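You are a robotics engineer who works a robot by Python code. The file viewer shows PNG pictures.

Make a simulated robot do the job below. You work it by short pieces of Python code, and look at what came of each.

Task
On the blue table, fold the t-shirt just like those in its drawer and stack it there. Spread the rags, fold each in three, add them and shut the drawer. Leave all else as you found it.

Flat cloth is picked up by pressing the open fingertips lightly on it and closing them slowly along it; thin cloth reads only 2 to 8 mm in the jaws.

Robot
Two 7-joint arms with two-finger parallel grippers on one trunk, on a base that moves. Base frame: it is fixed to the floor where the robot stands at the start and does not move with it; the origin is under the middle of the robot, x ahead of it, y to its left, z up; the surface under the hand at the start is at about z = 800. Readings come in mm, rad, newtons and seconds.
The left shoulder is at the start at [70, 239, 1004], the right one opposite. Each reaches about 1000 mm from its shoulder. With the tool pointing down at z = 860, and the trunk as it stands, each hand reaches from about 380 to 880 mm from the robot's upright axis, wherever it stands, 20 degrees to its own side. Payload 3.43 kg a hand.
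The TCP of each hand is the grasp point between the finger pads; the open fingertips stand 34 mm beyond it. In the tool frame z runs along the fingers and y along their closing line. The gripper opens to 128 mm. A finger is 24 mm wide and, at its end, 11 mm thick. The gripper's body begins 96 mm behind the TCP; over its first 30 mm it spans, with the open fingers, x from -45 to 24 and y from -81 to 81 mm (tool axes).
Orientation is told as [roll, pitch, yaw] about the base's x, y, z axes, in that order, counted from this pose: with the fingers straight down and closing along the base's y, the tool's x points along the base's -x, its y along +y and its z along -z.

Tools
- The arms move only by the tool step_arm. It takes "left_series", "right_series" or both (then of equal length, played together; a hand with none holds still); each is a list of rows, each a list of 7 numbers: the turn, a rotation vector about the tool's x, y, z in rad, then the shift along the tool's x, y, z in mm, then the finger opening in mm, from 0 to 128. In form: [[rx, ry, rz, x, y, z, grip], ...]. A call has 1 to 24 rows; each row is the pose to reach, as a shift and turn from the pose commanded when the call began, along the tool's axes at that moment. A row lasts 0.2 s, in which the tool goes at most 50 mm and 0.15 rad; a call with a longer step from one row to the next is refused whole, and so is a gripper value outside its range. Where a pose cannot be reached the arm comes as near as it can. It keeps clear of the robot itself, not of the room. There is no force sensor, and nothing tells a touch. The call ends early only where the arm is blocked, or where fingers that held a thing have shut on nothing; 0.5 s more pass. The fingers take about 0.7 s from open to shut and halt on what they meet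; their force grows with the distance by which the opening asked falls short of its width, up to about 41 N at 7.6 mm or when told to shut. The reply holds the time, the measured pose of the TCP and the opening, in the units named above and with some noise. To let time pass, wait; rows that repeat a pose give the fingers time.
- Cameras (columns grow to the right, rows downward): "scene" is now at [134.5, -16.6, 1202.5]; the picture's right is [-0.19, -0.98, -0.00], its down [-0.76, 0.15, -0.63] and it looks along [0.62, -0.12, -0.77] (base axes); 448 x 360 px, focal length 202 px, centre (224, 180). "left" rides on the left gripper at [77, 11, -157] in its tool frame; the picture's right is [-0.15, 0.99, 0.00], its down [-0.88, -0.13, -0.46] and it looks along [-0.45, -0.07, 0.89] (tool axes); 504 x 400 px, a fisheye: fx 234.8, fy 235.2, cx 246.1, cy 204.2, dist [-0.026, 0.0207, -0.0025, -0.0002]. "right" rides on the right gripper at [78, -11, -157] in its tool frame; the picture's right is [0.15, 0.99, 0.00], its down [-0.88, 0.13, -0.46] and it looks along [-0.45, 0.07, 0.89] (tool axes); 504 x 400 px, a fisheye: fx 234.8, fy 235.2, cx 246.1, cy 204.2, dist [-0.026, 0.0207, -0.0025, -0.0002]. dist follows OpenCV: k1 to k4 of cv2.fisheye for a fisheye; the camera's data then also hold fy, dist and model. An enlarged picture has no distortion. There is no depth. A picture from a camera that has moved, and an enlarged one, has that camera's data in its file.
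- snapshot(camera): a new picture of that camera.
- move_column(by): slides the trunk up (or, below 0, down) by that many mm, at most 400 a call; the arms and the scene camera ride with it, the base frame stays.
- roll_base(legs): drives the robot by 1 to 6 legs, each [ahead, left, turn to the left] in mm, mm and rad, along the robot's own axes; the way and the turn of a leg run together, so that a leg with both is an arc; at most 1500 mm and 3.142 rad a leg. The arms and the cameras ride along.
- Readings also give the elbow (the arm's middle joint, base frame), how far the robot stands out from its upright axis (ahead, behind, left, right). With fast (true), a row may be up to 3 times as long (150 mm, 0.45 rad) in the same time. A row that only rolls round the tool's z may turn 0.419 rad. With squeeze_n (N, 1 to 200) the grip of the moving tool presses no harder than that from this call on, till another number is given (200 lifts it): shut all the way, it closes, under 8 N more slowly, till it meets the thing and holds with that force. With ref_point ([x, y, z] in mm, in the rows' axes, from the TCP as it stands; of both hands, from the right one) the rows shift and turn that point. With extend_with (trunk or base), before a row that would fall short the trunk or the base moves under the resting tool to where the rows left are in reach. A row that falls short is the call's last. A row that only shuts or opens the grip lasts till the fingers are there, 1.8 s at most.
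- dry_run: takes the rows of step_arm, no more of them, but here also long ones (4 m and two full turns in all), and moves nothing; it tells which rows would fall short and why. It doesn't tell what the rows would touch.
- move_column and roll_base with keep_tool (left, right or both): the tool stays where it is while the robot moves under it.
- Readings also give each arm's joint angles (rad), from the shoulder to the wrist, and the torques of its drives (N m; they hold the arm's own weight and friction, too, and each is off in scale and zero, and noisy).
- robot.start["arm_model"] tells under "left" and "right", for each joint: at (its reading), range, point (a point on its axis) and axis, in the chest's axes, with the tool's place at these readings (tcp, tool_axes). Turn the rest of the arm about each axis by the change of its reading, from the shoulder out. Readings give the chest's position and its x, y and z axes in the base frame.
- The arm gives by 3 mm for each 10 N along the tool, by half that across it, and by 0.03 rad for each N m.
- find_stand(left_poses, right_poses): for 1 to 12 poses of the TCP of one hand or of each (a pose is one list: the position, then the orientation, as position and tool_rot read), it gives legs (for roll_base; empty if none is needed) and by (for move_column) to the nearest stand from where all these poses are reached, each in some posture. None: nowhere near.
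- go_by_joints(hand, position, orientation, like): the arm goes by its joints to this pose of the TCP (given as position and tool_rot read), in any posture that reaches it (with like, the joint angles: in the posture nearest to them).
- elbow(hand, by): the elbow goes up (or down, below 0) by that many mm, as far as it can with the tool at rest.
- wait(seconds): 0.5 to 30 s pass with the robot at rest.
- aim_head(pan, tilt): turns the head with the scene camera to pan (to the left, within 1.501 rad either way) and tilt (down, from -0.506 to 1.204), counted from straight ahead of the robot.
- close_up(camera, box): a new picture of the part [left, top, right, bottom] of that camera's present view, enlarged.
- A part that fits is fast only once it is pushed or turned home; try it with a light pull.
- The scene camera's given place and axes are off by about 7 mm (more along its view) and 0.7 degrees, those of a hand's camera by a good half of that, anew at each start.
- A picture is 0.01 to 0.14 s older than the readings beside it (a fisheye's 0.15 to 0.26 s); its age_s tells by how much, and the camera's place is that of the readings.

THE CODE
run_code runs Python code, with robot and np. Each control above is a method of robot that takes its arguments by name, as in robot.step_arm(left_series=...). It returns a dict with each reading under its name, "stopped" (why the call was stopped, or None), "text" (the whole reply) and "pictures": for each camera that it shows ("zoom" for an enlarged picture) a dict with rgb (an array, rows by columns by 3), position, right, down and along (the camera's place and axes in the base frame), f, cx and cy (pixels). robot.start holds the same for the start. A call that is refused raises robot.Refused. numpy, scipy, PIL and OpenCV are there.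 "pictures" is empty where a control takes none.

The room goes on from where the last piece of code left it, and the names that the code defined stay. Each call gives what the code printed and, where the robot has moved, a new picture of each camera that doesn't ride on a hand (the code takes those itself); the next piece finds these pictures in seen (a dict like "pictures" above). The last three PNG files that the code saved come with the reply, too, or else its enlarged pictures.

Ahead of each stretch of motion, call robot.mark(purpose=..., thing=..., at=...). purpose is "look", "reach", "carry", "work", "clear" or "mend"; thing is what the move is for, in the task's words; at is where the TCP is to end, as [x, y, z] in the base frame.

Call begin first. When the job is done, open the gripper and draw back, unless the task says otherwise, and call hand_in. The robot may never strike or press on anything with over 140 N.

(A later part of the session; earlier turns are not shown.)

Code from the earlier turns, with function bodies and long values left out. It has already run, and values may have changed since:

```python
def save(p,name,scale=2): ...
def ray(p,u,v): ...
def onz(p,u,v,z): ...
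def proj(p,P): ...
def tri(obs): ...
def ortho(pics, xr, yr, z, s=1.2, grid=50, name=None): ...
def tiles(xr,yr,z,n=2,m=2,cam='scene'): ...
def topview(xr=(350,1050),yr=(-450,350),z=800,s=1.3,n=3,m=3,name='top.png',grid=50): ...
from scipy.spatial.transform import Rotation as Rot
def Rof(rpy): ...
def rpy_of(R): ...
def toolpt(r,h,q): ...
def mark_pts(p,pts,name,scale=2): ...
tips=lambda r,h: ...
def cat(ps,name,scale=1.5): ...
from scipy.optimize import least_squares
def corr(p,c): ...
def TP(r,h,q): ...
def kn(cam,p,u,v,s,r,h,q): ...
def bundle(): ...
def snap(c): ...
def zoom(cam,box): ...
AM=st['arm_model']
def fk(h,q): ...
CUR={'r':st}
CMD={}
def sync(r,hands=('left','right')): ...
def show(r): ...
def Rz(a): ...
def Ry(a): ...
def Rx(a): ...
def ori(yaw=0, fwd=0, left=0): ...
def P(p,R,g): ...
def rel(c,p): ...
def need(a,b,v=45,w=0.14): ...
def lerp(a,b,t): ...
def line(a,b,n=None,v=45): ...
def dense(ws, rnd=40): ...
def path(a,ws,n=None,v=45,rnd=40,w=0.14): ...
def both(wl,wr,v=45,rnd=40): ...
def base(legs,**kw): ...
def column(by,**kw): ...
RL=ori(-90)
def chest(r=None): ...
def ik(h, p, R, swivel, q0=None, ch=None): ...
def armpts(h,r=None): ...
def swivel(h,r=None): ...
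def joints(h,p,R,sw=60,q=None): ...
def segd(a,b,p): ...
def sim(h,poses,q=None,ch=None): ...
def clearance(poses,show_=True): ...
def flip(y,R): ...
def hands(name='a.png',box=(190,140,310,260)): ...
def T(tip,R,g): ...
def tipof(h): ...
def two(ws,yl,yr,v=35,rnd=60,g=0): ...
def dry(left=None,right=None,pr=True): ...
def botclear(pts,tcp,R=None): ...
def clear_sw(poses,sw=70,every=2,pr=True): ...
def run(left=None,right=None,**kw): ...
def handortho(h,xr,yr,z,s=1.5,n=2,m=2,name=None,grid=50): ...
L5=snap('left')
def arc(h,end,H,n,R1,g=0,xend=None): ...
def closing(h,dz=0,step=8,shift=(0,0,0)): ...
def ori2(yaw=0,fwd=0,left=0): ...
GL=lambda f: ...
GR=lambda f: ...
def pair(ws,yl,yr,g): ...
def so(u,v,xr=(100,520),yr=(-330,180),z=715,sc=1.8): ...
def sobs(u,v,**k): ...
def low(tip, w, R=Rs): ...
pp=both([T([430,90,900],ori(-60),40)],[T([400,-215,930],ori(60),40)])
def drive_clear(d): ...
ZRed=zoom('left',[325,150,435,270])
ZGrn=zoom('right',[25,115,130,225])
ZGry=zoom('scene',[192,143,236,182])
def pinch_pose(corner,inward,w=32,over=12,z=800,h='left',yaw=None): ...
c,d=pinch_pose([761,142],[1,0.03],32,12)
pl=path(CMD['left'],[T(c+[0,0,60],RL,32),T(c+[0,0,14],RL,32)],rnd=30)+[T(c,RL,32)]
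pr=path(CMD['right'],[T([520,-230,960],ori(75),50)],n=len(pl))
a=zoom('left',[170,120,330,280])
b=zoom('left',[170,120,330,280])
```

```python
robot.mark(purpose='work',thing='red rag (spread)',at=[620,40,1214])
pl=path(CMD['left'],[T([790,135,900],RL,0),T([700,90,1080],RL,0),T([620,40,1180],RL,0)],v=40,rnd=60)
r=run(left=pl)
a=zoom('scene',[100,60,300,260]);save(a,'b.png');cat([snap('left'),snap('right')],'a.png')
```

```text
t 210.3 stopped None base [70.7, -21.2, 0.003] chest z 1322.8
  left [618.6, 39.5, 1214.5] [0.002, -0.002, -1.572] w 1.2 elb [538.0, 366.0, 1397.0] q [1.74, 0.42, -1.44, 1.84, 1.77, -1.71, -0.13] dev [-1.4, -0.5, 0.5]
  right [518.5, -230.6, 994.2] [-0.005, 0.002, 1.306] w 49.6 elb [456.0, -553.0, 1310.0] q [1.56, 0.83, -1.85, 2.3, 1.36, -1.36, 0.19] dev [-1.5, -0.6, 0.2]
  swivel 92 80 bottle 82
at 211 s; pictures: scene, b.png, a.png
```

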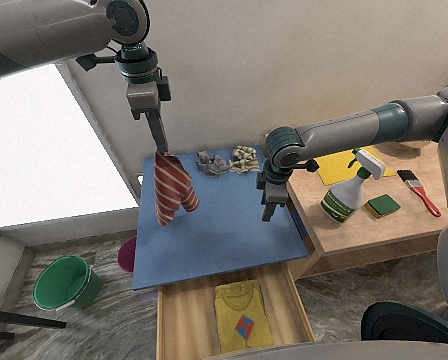

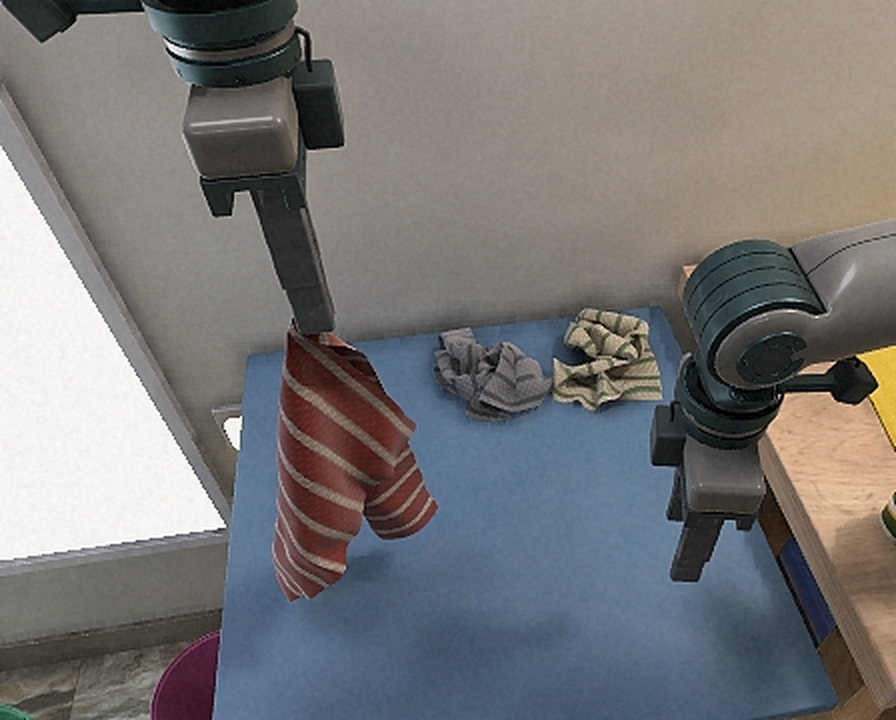

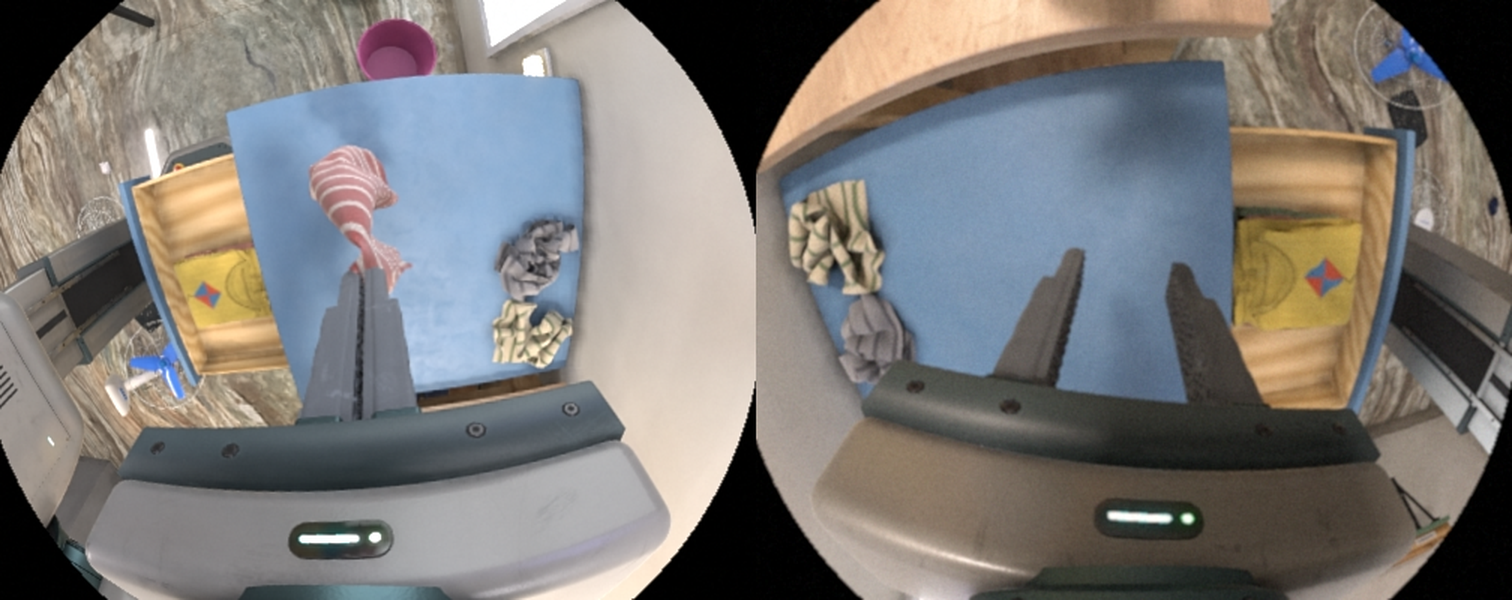

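```python
Z1=zoom('scene',[135,140,215,232]);Z2=zoom('left',[190,85,290,205]);save(Z1,'a.png');save(Z2,'b.png')
Z3=zoom('right',[150,330,350,399]);save(Z3,'c.png',1.2)
```

```text
at 215 s; pictures: a.png, b.png, c.png
```

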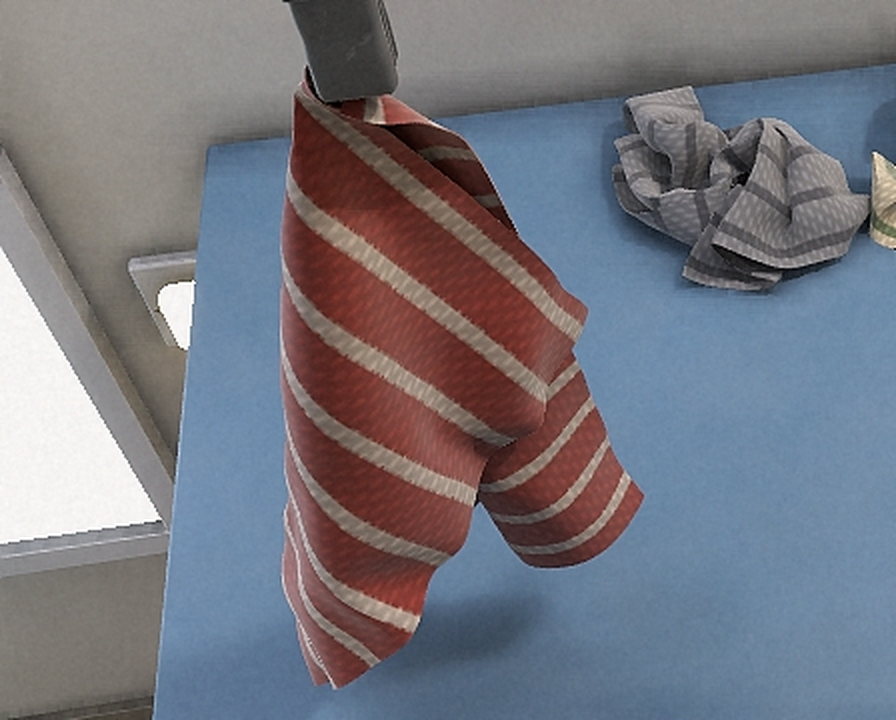

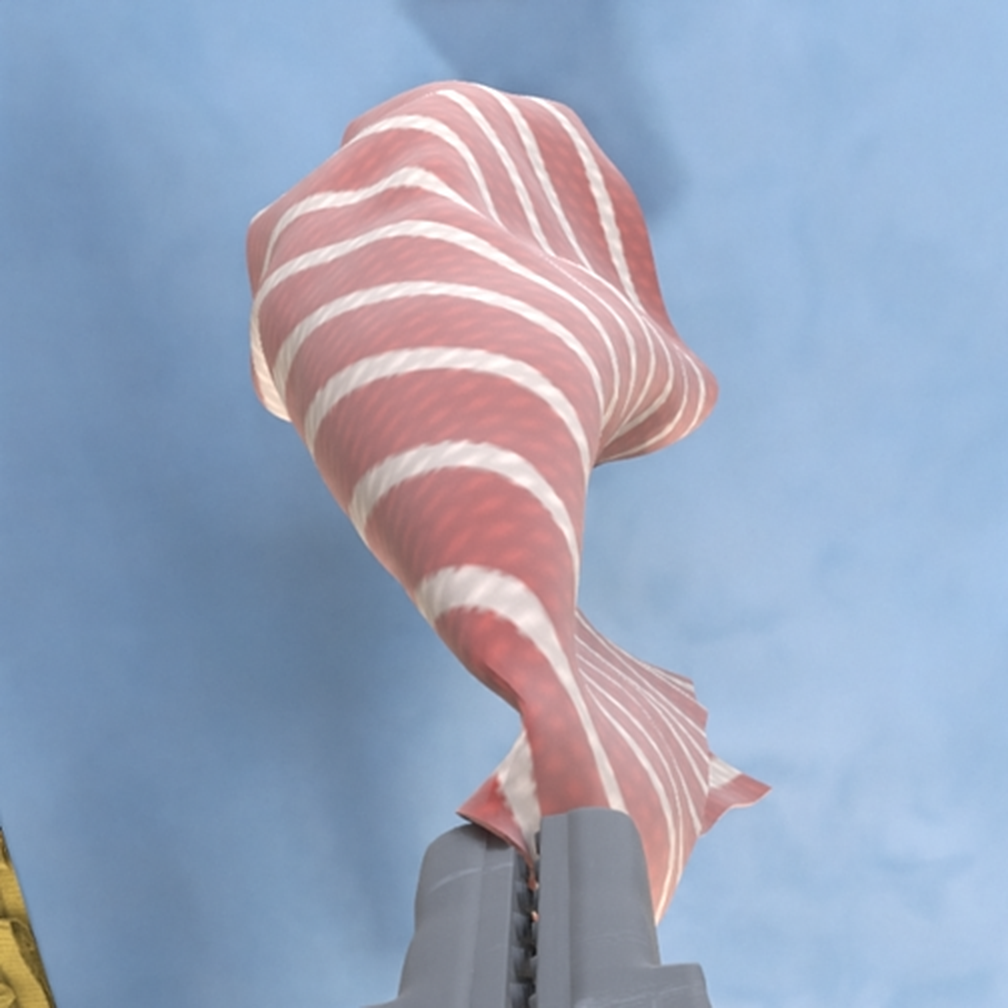

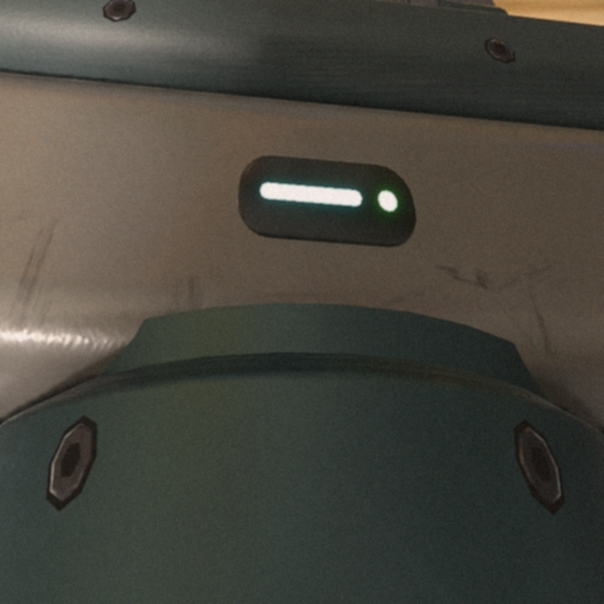

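```python
C,e_=tri([(Z1,645/2,495/2),(Z2,770/2,790/2)]);print('C',C,e_,np.linalg.norm(C-tipof('left')))
print('stripe end near C',tri([(Z1,630/2,474/2),(Z2,722/2,772/2)]))
o,d=ray(Z1,325/2,688/2)
for z in(820,850,880,910):print(z,(o+d*(z-o[2])/d[2]).round(),(proj(Z2,o+d*(z-o[2])/d[2])*2).round())
o,d=ray(Z1,588/2,310/2)
for z in(950,1000,1050,1100):print(z,(o+d*(z-o[2])/d[2]).round(),(proj(Z2,o+d*(z-o[2])/d[2])*2).round())
```

```text
C [655.7 -45.9 881.1] [20.1, 20.1] 313.04074814630764
stripe end near C (array([645.8, -35.4, 906.4]), [12.8, 12.8])
820 [600. 136. 820.] [436.  76.]
850 [584. 128. 850.] [373. 117.]
880 [567. 120. 880.] [304. 162.]
910 [551. 113. 910.] [227. 212.]
950 [703. -17. 950.] [928. 686.]
1000 [ 661.  -19. 1000.] [779. 790.]
1050 [ 618.  -21. 1050.] [596. 917.]
1100 [ 575.  -23. 1100.] [ 365. 1078.]
at 215 s; pictures: none, as the robot has not moved
```

```python
Z1=zoom('scene',[135,140,215,232]);Z2=zoom('left',[190,85,300,215]);Z1b=zoom('scene',[135,140,215,232]);Z2b=zoom('left',[190,85,300,215])
cat([Z1,Z1b],'a.png',1.7);cat([Z2,Z2b],'b.png')
```

```text
at 215 s; pictures: a.png, b.png
```

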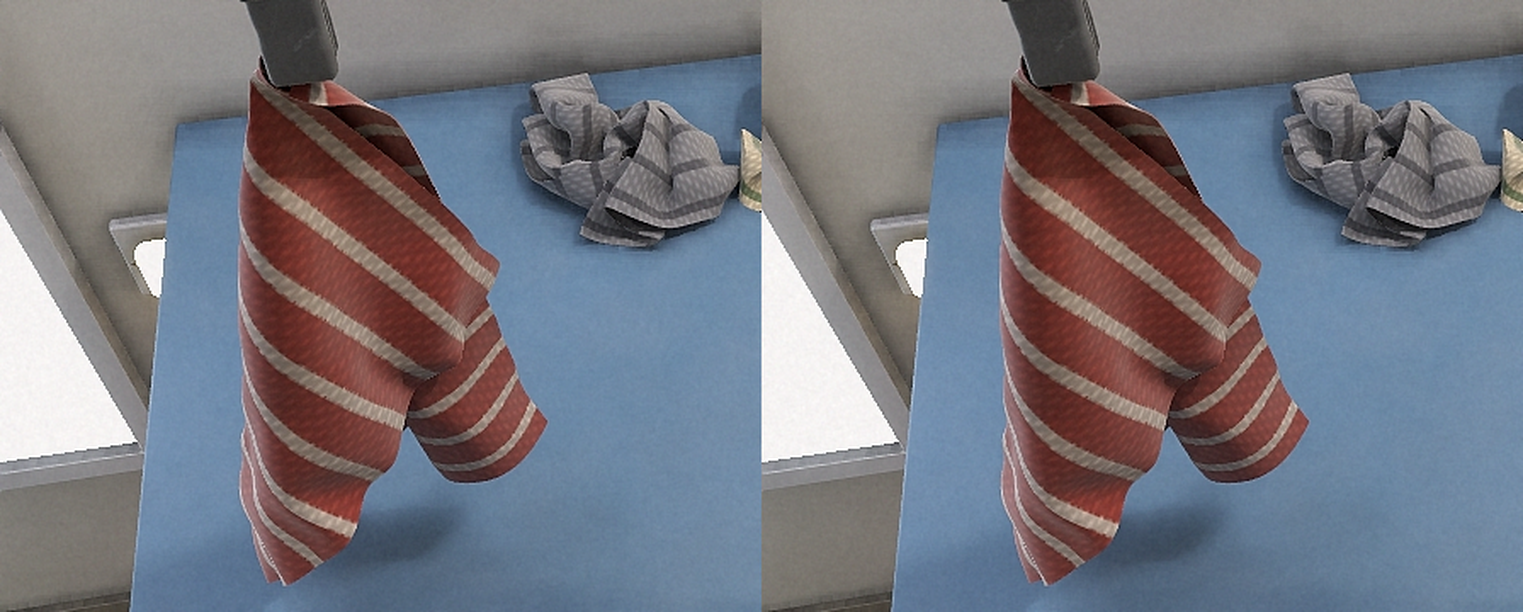

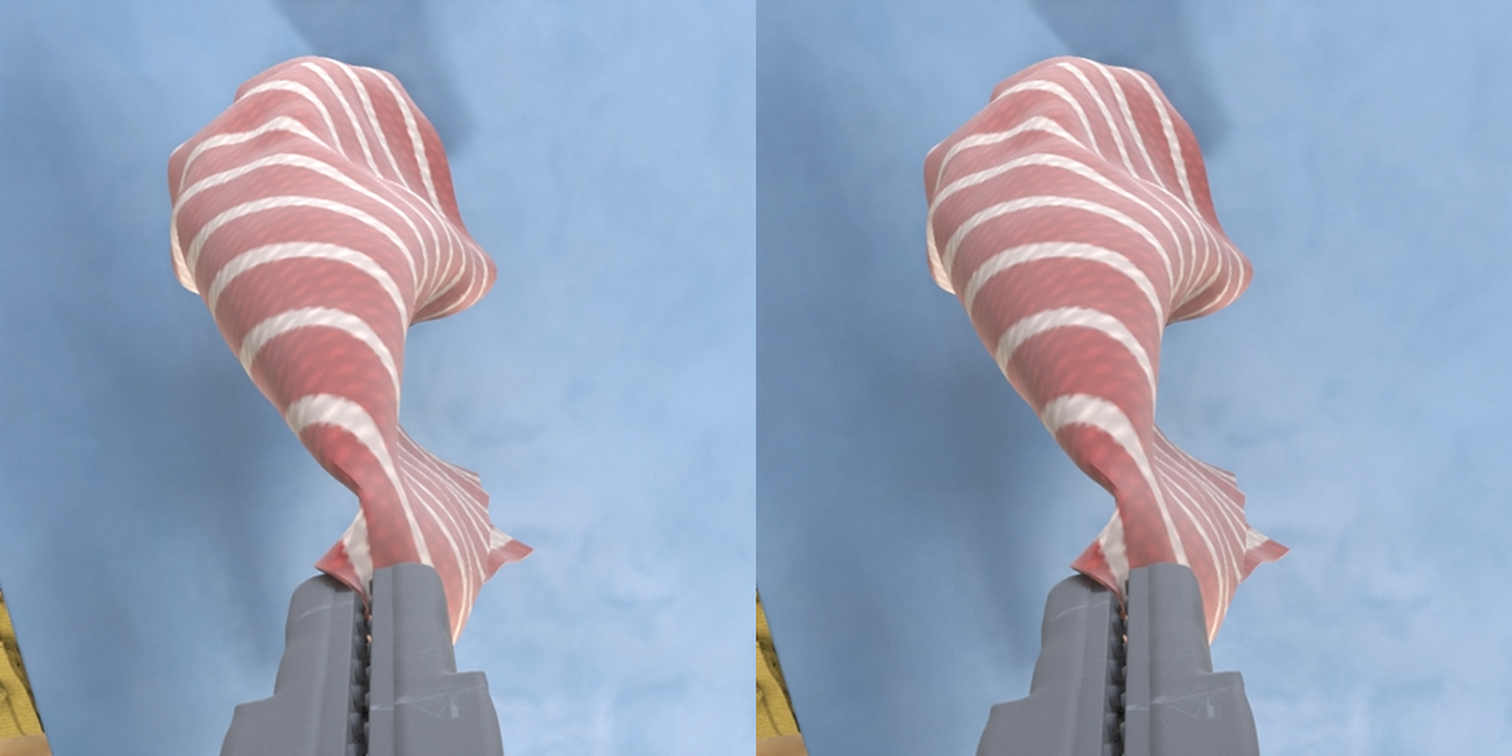

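```python
sync(CUR['r'],['right'])
robot.mark(purpose='reach',thing='red rag second corner',at=[630,-110,965])
Rg=ori(90,0,55)
pp=both([T([620,95,1200],RL,0)],[P([630,-110,965],Rg,60)])
clear_sw(pp['right'],80,1)
r=run(**pp)
robot.wait(seconds=0.5) if False else None
import time;time.sleep(2)
Z1=zoom('scene',[110,130,210,232]);Z3=zoom('right',[140,90,360,290]);save(Z1,'a.png');save(Z3,'b.png')
```

```text
bottle clearance at swivel 80 [73, 65, 54, 41, 27, 10, -8, -25, -25]
bottle clearance at swivel 70 [110, 101, 89, 76, 59, 40, 21, 3, 3]
Traceback (most recent call last):
  File "code97", line 7, in <module>
    r=run(**pp)
  File "code41", line 17, in run
    if right and clear_sw(right,max(70,swivel('right')),3,False)<20: clear_sw(right,70,1);raise RuntimeError('too near the bottle; nothing moved')
                                                                                          ^^^^^^^^^^^^^^^^^^^^^^^^^^^^^^^^^^^^^^^^^^^^^^^^^^^^^^^^
RuntimeError: too near the bottle; nothing moved
at 215 s; pictures: none, as the robot has not moved
```

```python
p=snap('scene'); save(p,'s.png',2)
hands('h.png')
```

```text
at 215 s; pictures: s.png, h.png
```

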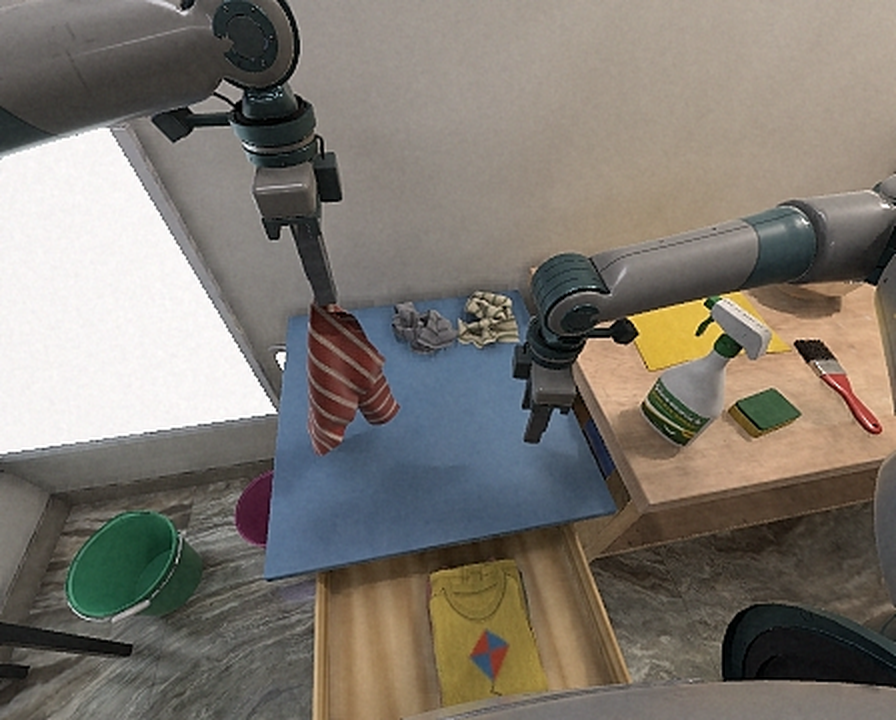

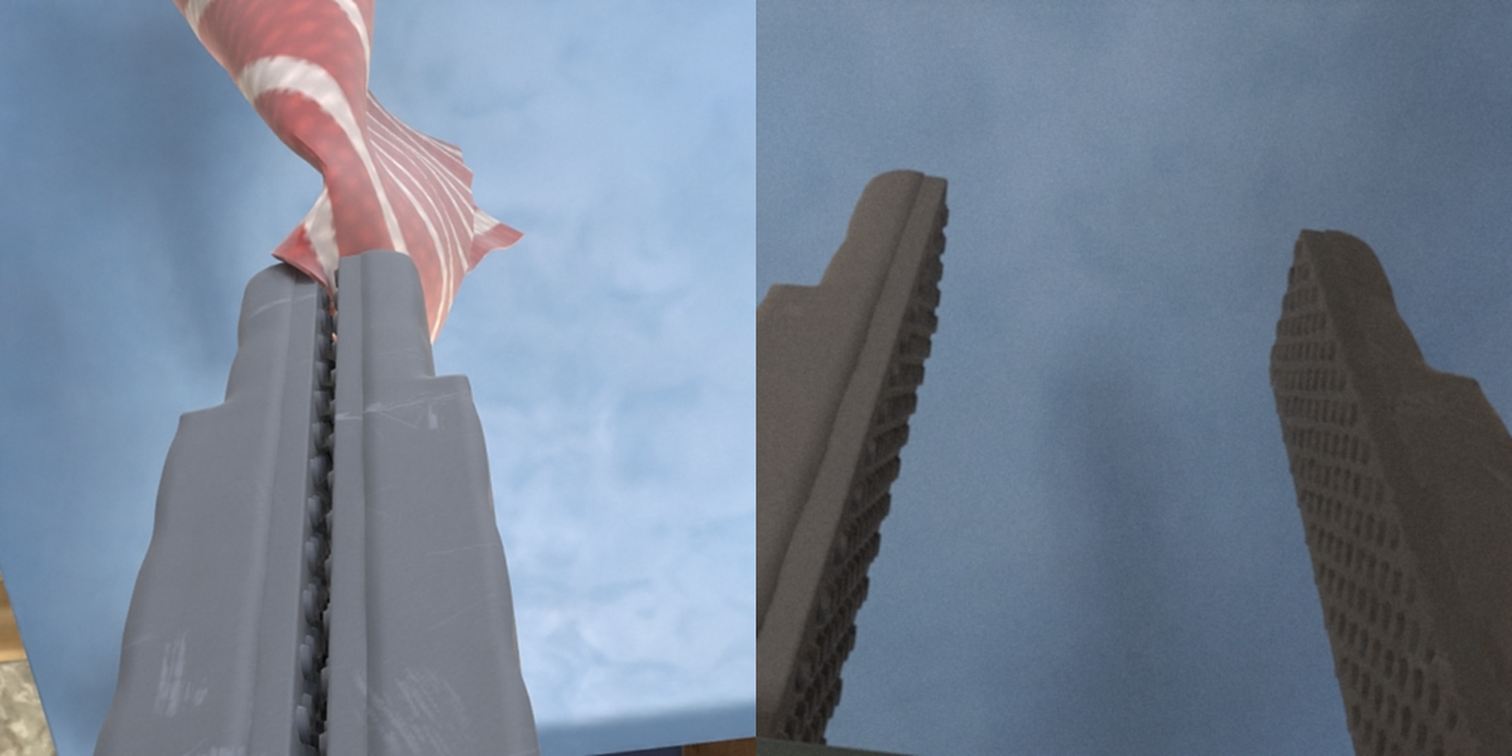

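```python
zs=zoom('scene',[135,140,225,240]); save(zs,'zs.png',2)
pl=snap('left'); pr=snap('right'); cat([pl,pr],'h.png',2)
show(CUR['r'])
```

```text
t 210.3 stopped None base [70.7, -21.2, 0.003] chest z 1322.8
  left [618.6, 39.5, 1214.5] [0.002, -0.002, -1.572] w 1.2 elb [538.0, 366.0, 1397.0] q [1.74, 0.42, -1.44, 1.84, 1.77, -1.71, -0.13] dev [-1.4, -0.5, 0.5]
  right [518.5, -230.6, 994.2] [-0.005, 0.002, 1.306] w 49.6 elb [456.0, -553.0, 1310.0] q [1.56, 0.83, -1.85, 2.3, 1.36, -1.36, 0.19] dev [0.0, 0.0, 0.0]
at 215 s; pictures: zs.png
```

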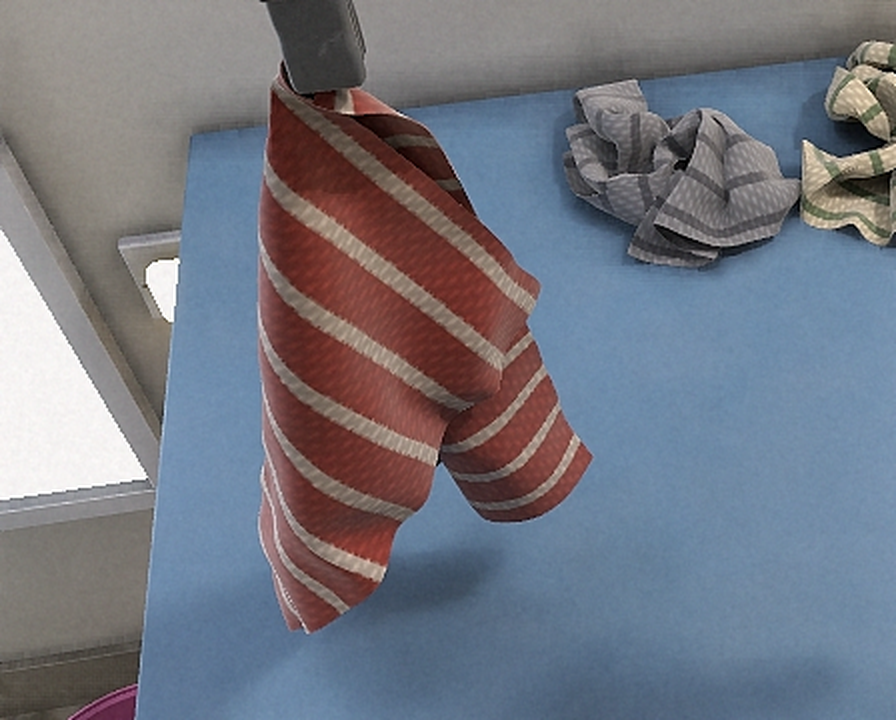

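View h.png

```text
The path h.png is not an absolute path, it should start with `/`. Maybe you meant /h.png?
```

```python
cat([pl,pr],'h.png',2)
print(zs['rgb'].shape)
for nm,(u,v) in dict(B=(540,290),C=(592,457),D=(310,630),A=(320,95)).items():
    o,d=ray(zs,u/2,v/2);print(nm,o.round(),d.round(3),[ (o+d*(x-o[0])/d[0]).round().tolist() for x in (500,550,600,650,700)])
```

```text
(360, 448, 3)
B [ 212.  -42. 1525.] [ 0.647  0.035 -0.762] [[500.0, -27.0, 1186.0], [550.0, -24.0, 1127.0], [600.0, -21.0, 1068.0], [650.0, -19.0, 1009.0], [700.0, -16.0, 950.0]]
C [ 212.  -42. 1525.] [ 0.553  0.017 -0.833] [[500.0, -34.0, 1092.0], [550.0, -32.0, 1016.0], [600.0, -31.0, 941.0], [650.0, -29.0, 866.0], [700.0, -28.0, 790.0]]
D [ 212.  -42. 1525.] [ 0.472  0.209 -0.856] [[500.0, 85.0, 1003.0], [550.0, 107.0, 912.0], [600.0, 130.0, 821.0], [650.0, 152.0, 731.0], [700.0, 174.0, 640.0]]
A [ 212.  -42. 1525.] [ 0.744  0.156 -0.65 ] [[500.0, 18.0, 1273.0], [550.0, 28.0, 1230.0], [600.0, 39.0, 1186.0], [650.0, 49.0, 1142.0], [700.0, 60.0, 1099.0]]
at 215 s; pictures: none, as the robot has not moved
```

```python
import os;print(os.getcwd())
cat([pl,pr],'h2.png',2)
zl=zoom('left',[150,0,400,230]);save(zl,'zl.png',2)
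```

```text
/workdir/runs/start0
at 215 s; pictures: zl.png
```

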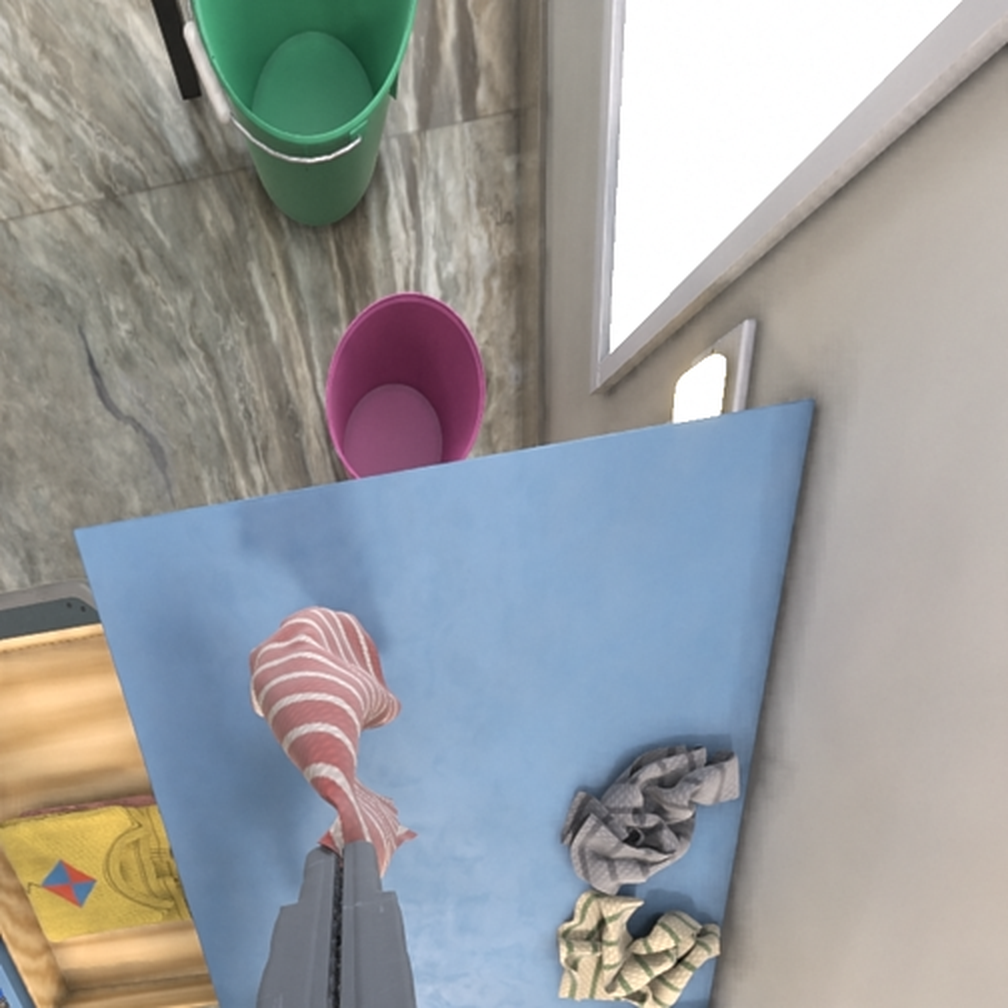

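```python
for y in (-110,-60,-20,20):
  for z in (1030,1080):
    for t in (55,70):
        R=ori(90,0,t);out=[]
        for sw in (55,70,85):
            q,pts,err=ik('right',[640,y,z],R,sw,q0=CUR['r']['right_joint angles']);out.append((round(botclear(pts,[640,y,z],R)),round(err)))
        print(y,z,t,out,q.round(2),pts[3].round(),pts[5].round())
print(np.array(AM['right']['range']).round(2).tolist())
```

```text
-110 1030 55 [(68, 0), (49, 0), (8, 0)] [ 1.33  0.86 -1.66  1.84  2.16 -0.64 -1.06] [ 439. -563. 1247.] [ 640. -303. 1165.]
-110 1030 70 [(-15, 0), (-15, 0), (-34, 0)] [ 1.2   0.88 -1.62  1.75  2.63 -0.62 -1.57] [ 422. -569. 1213.] [ 640. -332. 1111.]
-110 1080 55 [(105, 0), (88, 0), (47, 0)] [ 1.43  0.88 -1.68  1.88  2.19 -0.66 -0.99] [ 440. -568. 1279.] [ 640. -303. 1215.]
-110 1080 70 [(20, 0), (20, 0), (4, 0)] [ 1.3   0.91 -1.64  1.82  2.62 -0.61 -1.47] [ 423. -577. 1244.] [ 640. -332. 1161.]
-60 1030 55 [(89, 0), (62, 0), (15, 0)] [ 1.35  0.77 -1.69  1.84  2.08 -0.57 -0.93] [ 467. -533. 1247.] [ 640. -253. 1165.]
-60 1030 70 [(-8, 0), (-8, 0), (-27, 0)] [ 1.23  0.8  -1.67  1.77  2.61 -0.51 -1.52] [ 449. -542. 1213.] [ 640. -282. 1111.]
-60 1080 55 [(130, 0), (101, 0), (51, 0)] [ 1.45  0.78 -1.7   1.89  2.1  -0.6  -0.86] [ 469. -538. 1278.] [ 640. -253. 1215.]
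-60 1080 70 [(30, 0), (30, 0), (6, 0)] [ 1.33  0.82 -1.68  1.84  2.59 -0.51 -1.41] [ 451. -550. 1244.] [ 640. -282. 1161.]
-20 1030 55 [(104, 0), (75, 0), (26, 0)] [ 1.37  0.69 -1.72  1.84  2.   -0.52 -0.82] [ 489. -505. 1247.] [ 640. -213. 1165.]
-20 1030 70 [(2, 0), (2, 0), (-12, 0)] [ 1.26  0.72 -1.7   1.77  2.6  -0.44 -1.48] [ 471. -516. 1213.] [ 640. -242. 1111.]
-20 1080 55 [(142, 0), (111, 0), (59, 0)] [ 1.45  0.7  -1.71  1.88  2.02 -0.55 -0.74] [ 491. -510. 1278.] [ 640. -213. 1215.]
-20 1080 70 [(37, 0), (37, 0), (14, 0)] [ 1.35  0.74 -1.7   1.84  2.56 -0.43 -1.35] [ 473. -524. 1244.] [ 640. -242. 1161.]
20 1030 55 [(125, 0), (94, 0), (38, 0)] [ 1.38  0.6  -1.73  1.82  1.92 -0.48 -0.71] [ 509. -474. 1247.] [ 640. -173. 1165.]
20 1030 70 [(18, 0), (18, 0), (2, 0)] [ 1.28  0.64 -1.73  1.76  2.59 -0.37 -1.44] [ 491. -488. 1213.] [ 640. -202. 1111.]
20 1080 55 [(161, 0), (126, 0), (68, 0)] [ 1.46  0.62 -1.72  1.86  1.94 -0.52 -0.63] [ 511. -480. 1278.] [ 640. -173. 1215.]
20 1080 70 [(51, 0), (51, 0), (27, 0)] [ 1.36  0.66 -1.72  1.83  2.52 -0.37 -1.29] [ 495. -496. 1244.] [ 640. -202. 1161.]
[[-1.15, 2.97], [-0.4, 2.57], [-2.57, 2.57], [0.03, 2.51], [-2.86, 2.86], [-2.01, 2.01], [-3.0, 3.0]]
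at 215 s; pictures: none, as the robot has not moved
```

```python
robot.mark(purpose='reach',thing='second corner of the red rag',at=[640,-20,1130])
S=both([T([620,140,1260],RL,0)],[P([570,-160,1110],ori(85,0,25),50),P([640,-20,1130],ori(90,0,62),50)],v=35,rnd=80)
print(len(S['left']));clear_sw(S['right'],80,1)
r=run(**S)
robot.wait(seconds=0.8)
ps=snap('scene');pr=snap('right');cat([ps,pr],'h.png',2)
```

```text
9
bottle clearance at swivel 80 [100, 119, 134, 142, 142, 134, 121, 106, 91, 91]
t 217.7 stopped None base [70.7, -21.2, 0.003] chest z 1322.7
  left [618.3, 140.3, 1295.3] [0.002, -0.002, -1.572] w 1.2 elb [484.0, 444.0, 1454.0] q [1.93, 0.62, -1.48, 1.84, 1.93, -1.77, -0.31] dev [-1.7, 0.3, 1.3]
  right [640.8, -19.7, 1130.4] [0.007, -1.082, 1.567] w 49.6 elb [470.0, -522.0, 1230.0] q [1.28, 0.74, -1.38, 1.91, 1.97, -0.68, -0.7] dev [0.8, 0.3, 0.4]
  swivel 90 99 bottle 22
at 219 s; pictures: scene, h.png
```

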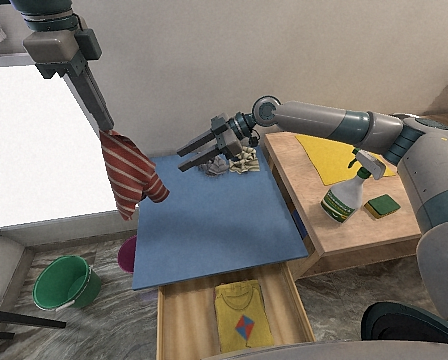

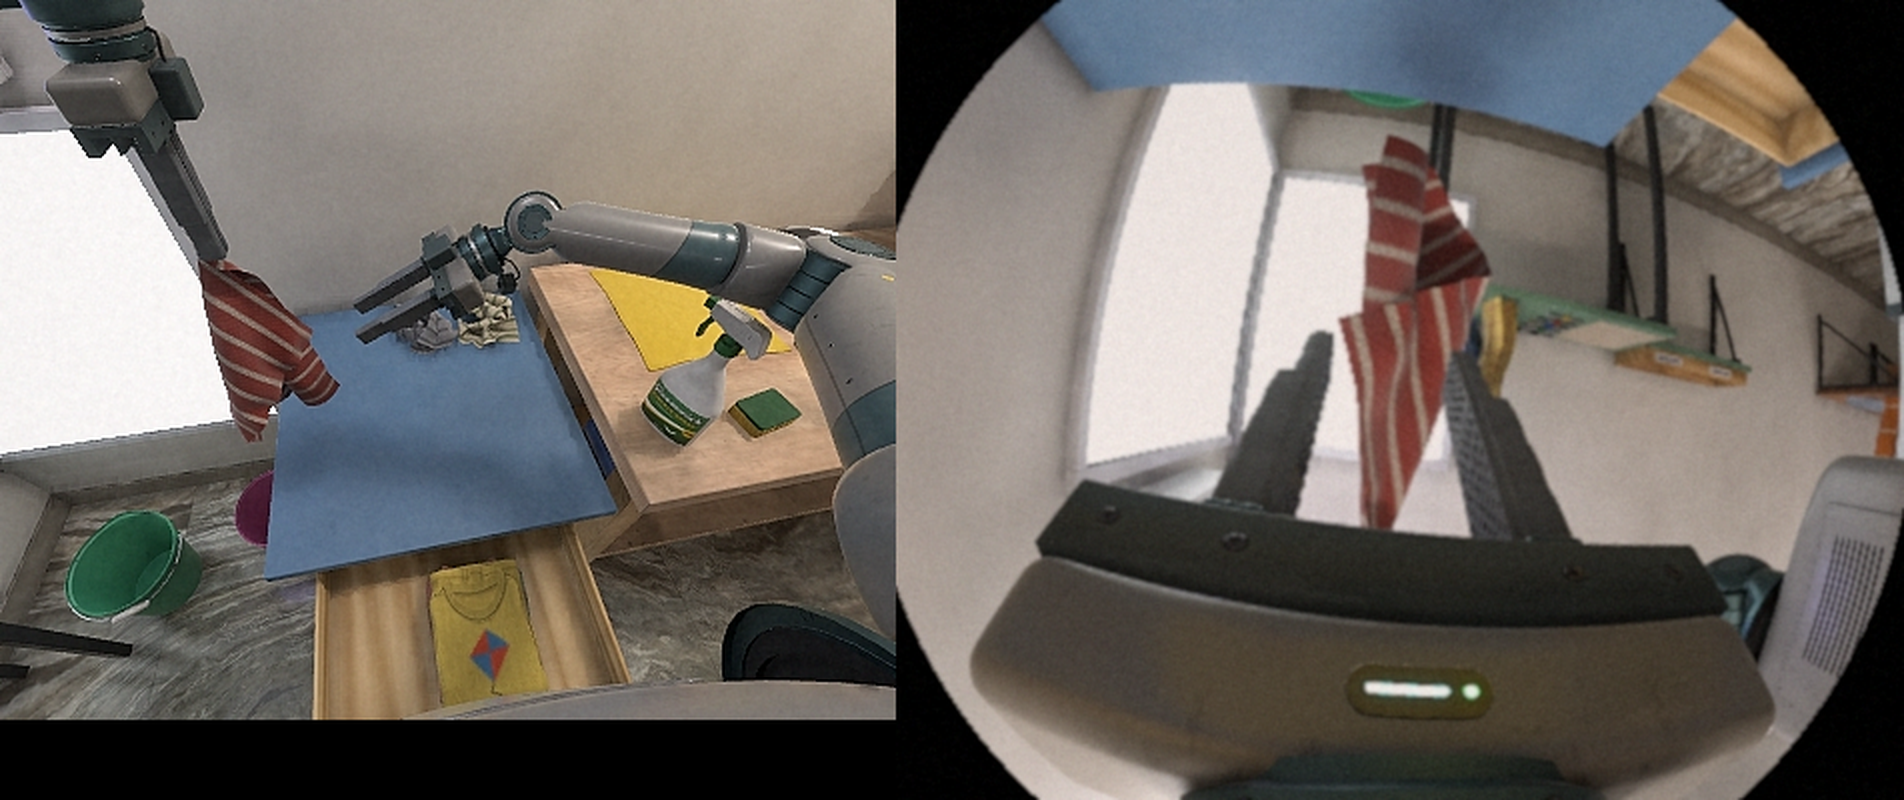

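```python
zr=zoom('right',[180,55,330,205]);zs=zoom('scene',[90,125,190,225]);zl=zoom('left',[190,110,300,220])
save(zr,'zr.png',2);save(zs,'zs.png',2);save(zl,'zl.png',2)
```

```text
at 222 s; pictures: zr.png, zs.png, zl.png
```

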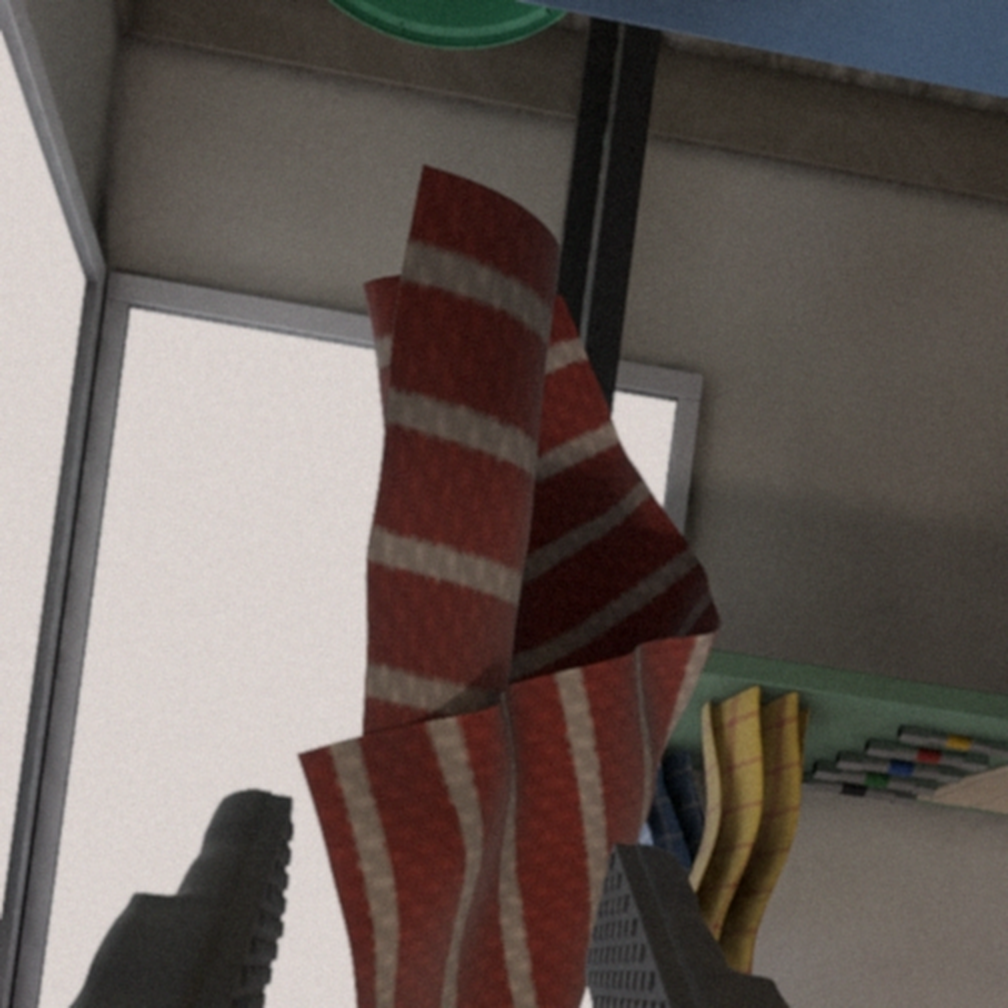

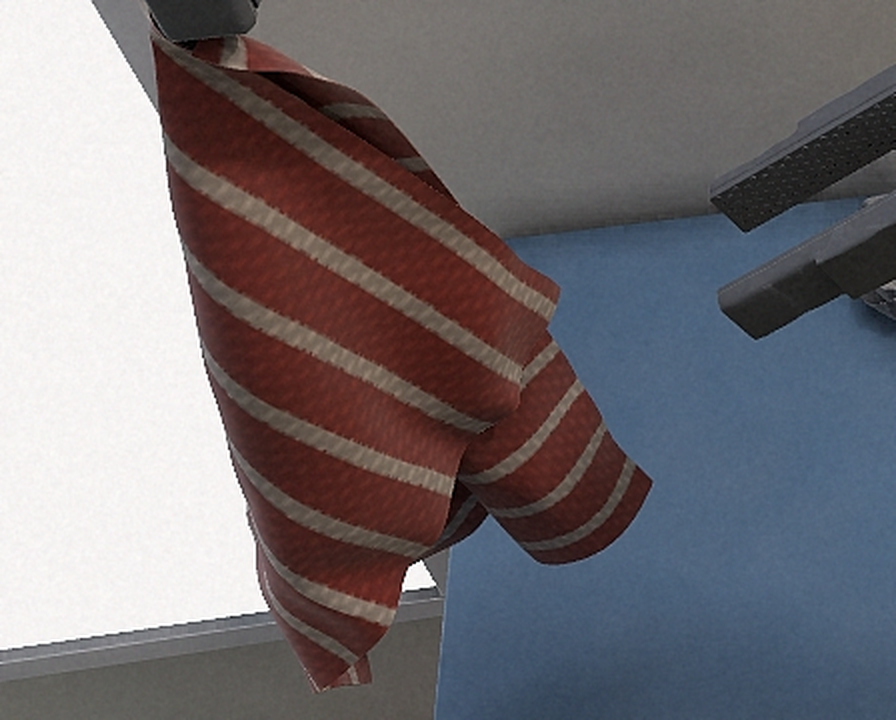

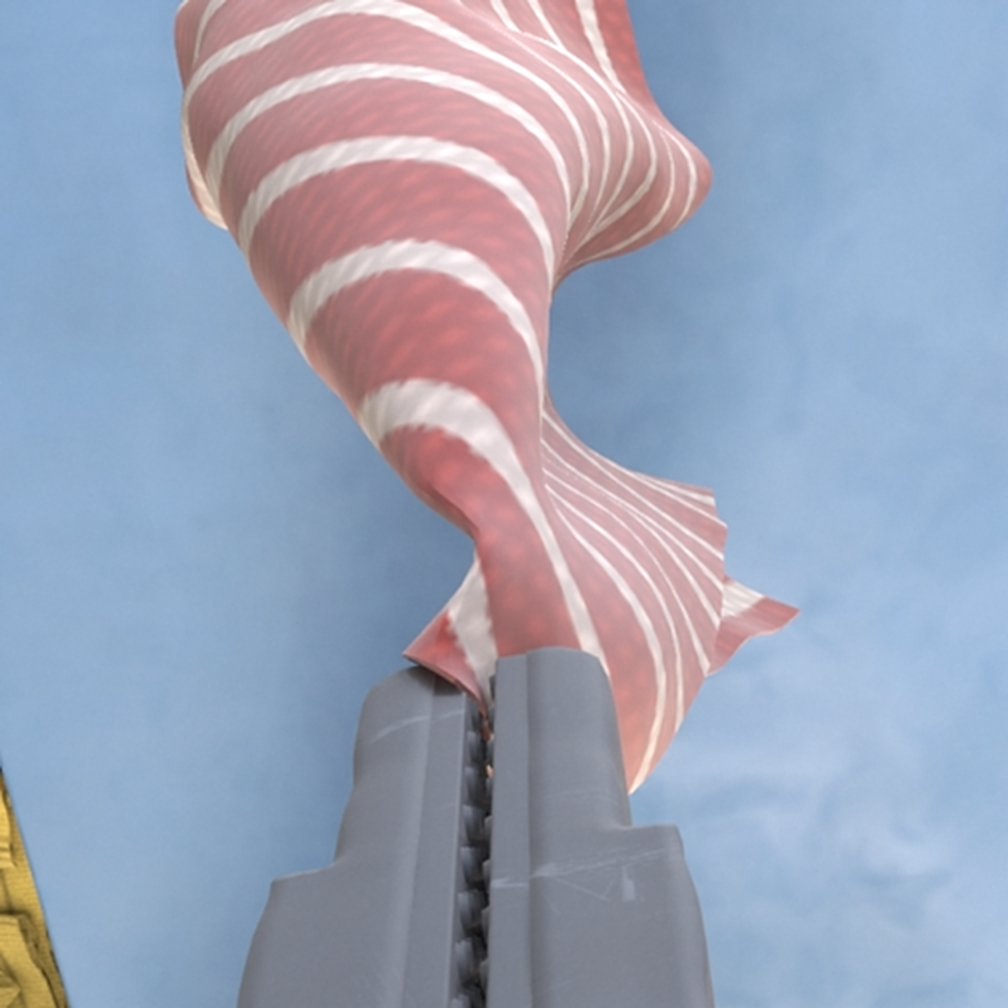

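```python
def t3(*obs): return tri([(p,u/2,v/2) for p,u,v in obs])
B=t3((zr,300,753),(zs,560,285),(zl,800,608));print('B',B)
print('B rl',t3((zr,300,753),(zl,800,608)),'B rs',t3((zr,300,753),(zs,560,285)))
C=t3((zr,425,165),(zs,652,483));print('C',C)
print('s1',t3((zr,345,742),(zs,552,312),(zl,745,587)))
print('s2',t3((zr,445,718),(zs,522,375)))
print('s4',t3((zr,570,670),(zs,455,485)))
print('D',t3((zr,365,282),(zs,372,683)))
print('C s1..',t3((zr,405,260),(zs,636,462)),t3((zr,388,410),(zs,607,430)),t3((zr,370,545),(zs,583,383)),t3((zr,367,682),(zs,557,345)))
A=tipof('left');print(np.linalg.norm(B[0]-A),np.linalg.norm(C[0]-A))
# edge AB direction: intersect planes from two views
def edge_dir(p1,a1,b1,p2,a2,b2):
    n1=np.cross(ray(p1,a1[0]/2,a1[1]/2)[1],ray(p1,b1[0]/2,b1[1]/2)[1]);n2=np.cross(ray(p2,a2[0]/2,a2[1]/2)[1],ray(p2,b2[0]/2,b2[1]/2)[1]);d=np.cross(n1,n2);return d/np.linalg.norm(d)
print(edge_dir(zr,(300,753),(335,870),zs,(560,285),(505,240)))
```

```text
B (array([ 669.8,   84.6, 1082.3]), [0.8, 1.0, 1.7])
B rl (array([ 669.5,   85.2, 1081.9]), [1.2, 1.2]) B rs (array([ 670.7,   84.1, 1082.4]), [0.2, 0.2])
C (array([658.9,  73.4, 956.5]), [1.5, 1.5])
s1 (array([ 660.1,   88.9, 1077.4]), [1.3, 0.7, 1.8])
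s2 (array([ 639.3,  103.4, 1065.2]), [0.5, 0.5])
s4 (array([ 606.9,  136.1, 1040. ]), [0.7, 0.7])
D (array([660. , 247.7, 863.6]), [27.5, 27.5])
C s1.. (array([660.1,  77.5, 974.1]), [2.2, 2.2]) (array([ 659.3,   84.6, 1002.6]), [3.0, 3.0]) (array([ 660.6,   87.2, 1033. ]), [1.4, 1.4]) (array([ 657.5,   90.7, 1062.2]), [1.2, 1.2])
192.68235518593812 313.1469623036443
[ 0.40474253 -0.14266962 -0.90323245]
at 222 s; pictures: none, as the robot has not moved
```

```python
def clear_hard(p,R,sw):
    # like ik but with the swivel enforced
    cp,cR=chest();pc=cR.T@(np.array(p)-cp);Rc=cR.T@R;rg=np.array(AM['right']['range'])
    def res(q):
        t,Rt,pts=fk('right',q);ax=pts[5]-pts[1];ax/=np.linalg.norm(ax)
        up=np.array([0,0,1.])-ax*ax[2];up/=np.linalg.norm(up);out=np.cross(up,ax)*-1
        e=pts[3]-pts[1];ang=np.degrees(np.arctan2(e@out,e@up))
        return np.r_[t-pc,200*Rot.from_matrix(Rc.T@Rt).as_rotvec(),1*(ang-sw)]
    s=least_squares(res,np.clip(CUR['r']['right_joint angles'],rg[:,0]+.01,rg[:,1]-.01),bounds=(rg[:,0]+.005,rg[:,1]-.005));pts=fk('right',s.x)[2]@cR.T+cp
    return round(botclear(pts,p,R)),s.x.round(2).tolist()
for dy,dz in ((0,110),(40,110),(60,110)):
  for t in (50,60):
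    R=ori(90,0,t);tip=np.array([655,73+26+dy,956+10+dz]);p=T(tip,R,50)[0]
    print(dy,dz,t,p.round(),[clear_hard(p,R,sw)[0] for sw in (85,95,105)])
dry(left=[T([620,180,1370],RL,0)])
print(ik('left',T([620,180,1370],RL,0)[0],RL,90,q0=CUR['r']['left_joint angles'])[0].round(2))
```

```text
0 110 50 [ 655.   73. 1098.] [100, 58, 27]
0 110 60 [ 655.   70. 1093.] [73, 31, 2]
40 110 50 [ 655.  113. 1098.] [113, 75, 49]
40 110 60 [ 655.  110. 1093.] [83, 45, 23]
60 110 50 [ 655.  133. 1098.] [123, 87, 63]
60 110 60 [ 655.  130. 1093.] [92, 56, 35]
DRY every row is in reach
[ 2.12  0.63 -1.51  1.64  2.06 -1.9  -0.47]
at 222 s; pictures: scene
```

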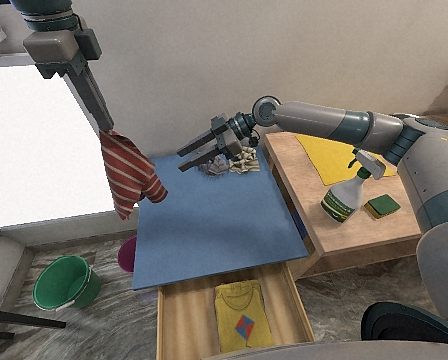

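```python
robot.mark(purpose='reach',thing='second corner of the red rag',at=[655,66,1121])
Rg=ori(90,0,52)
S=both([T([620,180,1370],RL,0)],[T([654,88,1105],Rg,50)],v=28,rnd=80)
print(len(S['left']),[clear_hard(p[0],p[1],103)[0] for p in S['right']])
r=run(**S)
robot.wait(seconds=0.6)
zr=zoom('right',[190,95,320,225]);zs=zoom('scene',[75,95,185,205]);save(zr,'zr.png',2);save(zs,'zs.png',2)
```

```text
5 [2, 8, 15, 24, 34]
t 224.8 stopped None base [70.7, -21.2, 0.003] chest z 1323.5
  left [618.9, 180.1, 1405.2] [0.002, -0.004, -1.572] w 1.2 elb [435.0, 449.0, 1538.0] q [2.2, 0.64, -1.62, 1.66, 2.11, -1.83, -0.5] dev [-1.1, 0.1, 1.2]
  right [654.0, 61.6, 1127.4] [0.0, -0.911, 1.569] w 49.6 elb [529.0, -442.0, 1280.0] q [1.46, 0.52, -1.54, 1.82, 1.78, -0.7, -0.41] dev [0.0, 0.4, 1.5]
  swivel 85 93 bottle 77
at 226 s; pictures: scene, zr.png, zs.png
```

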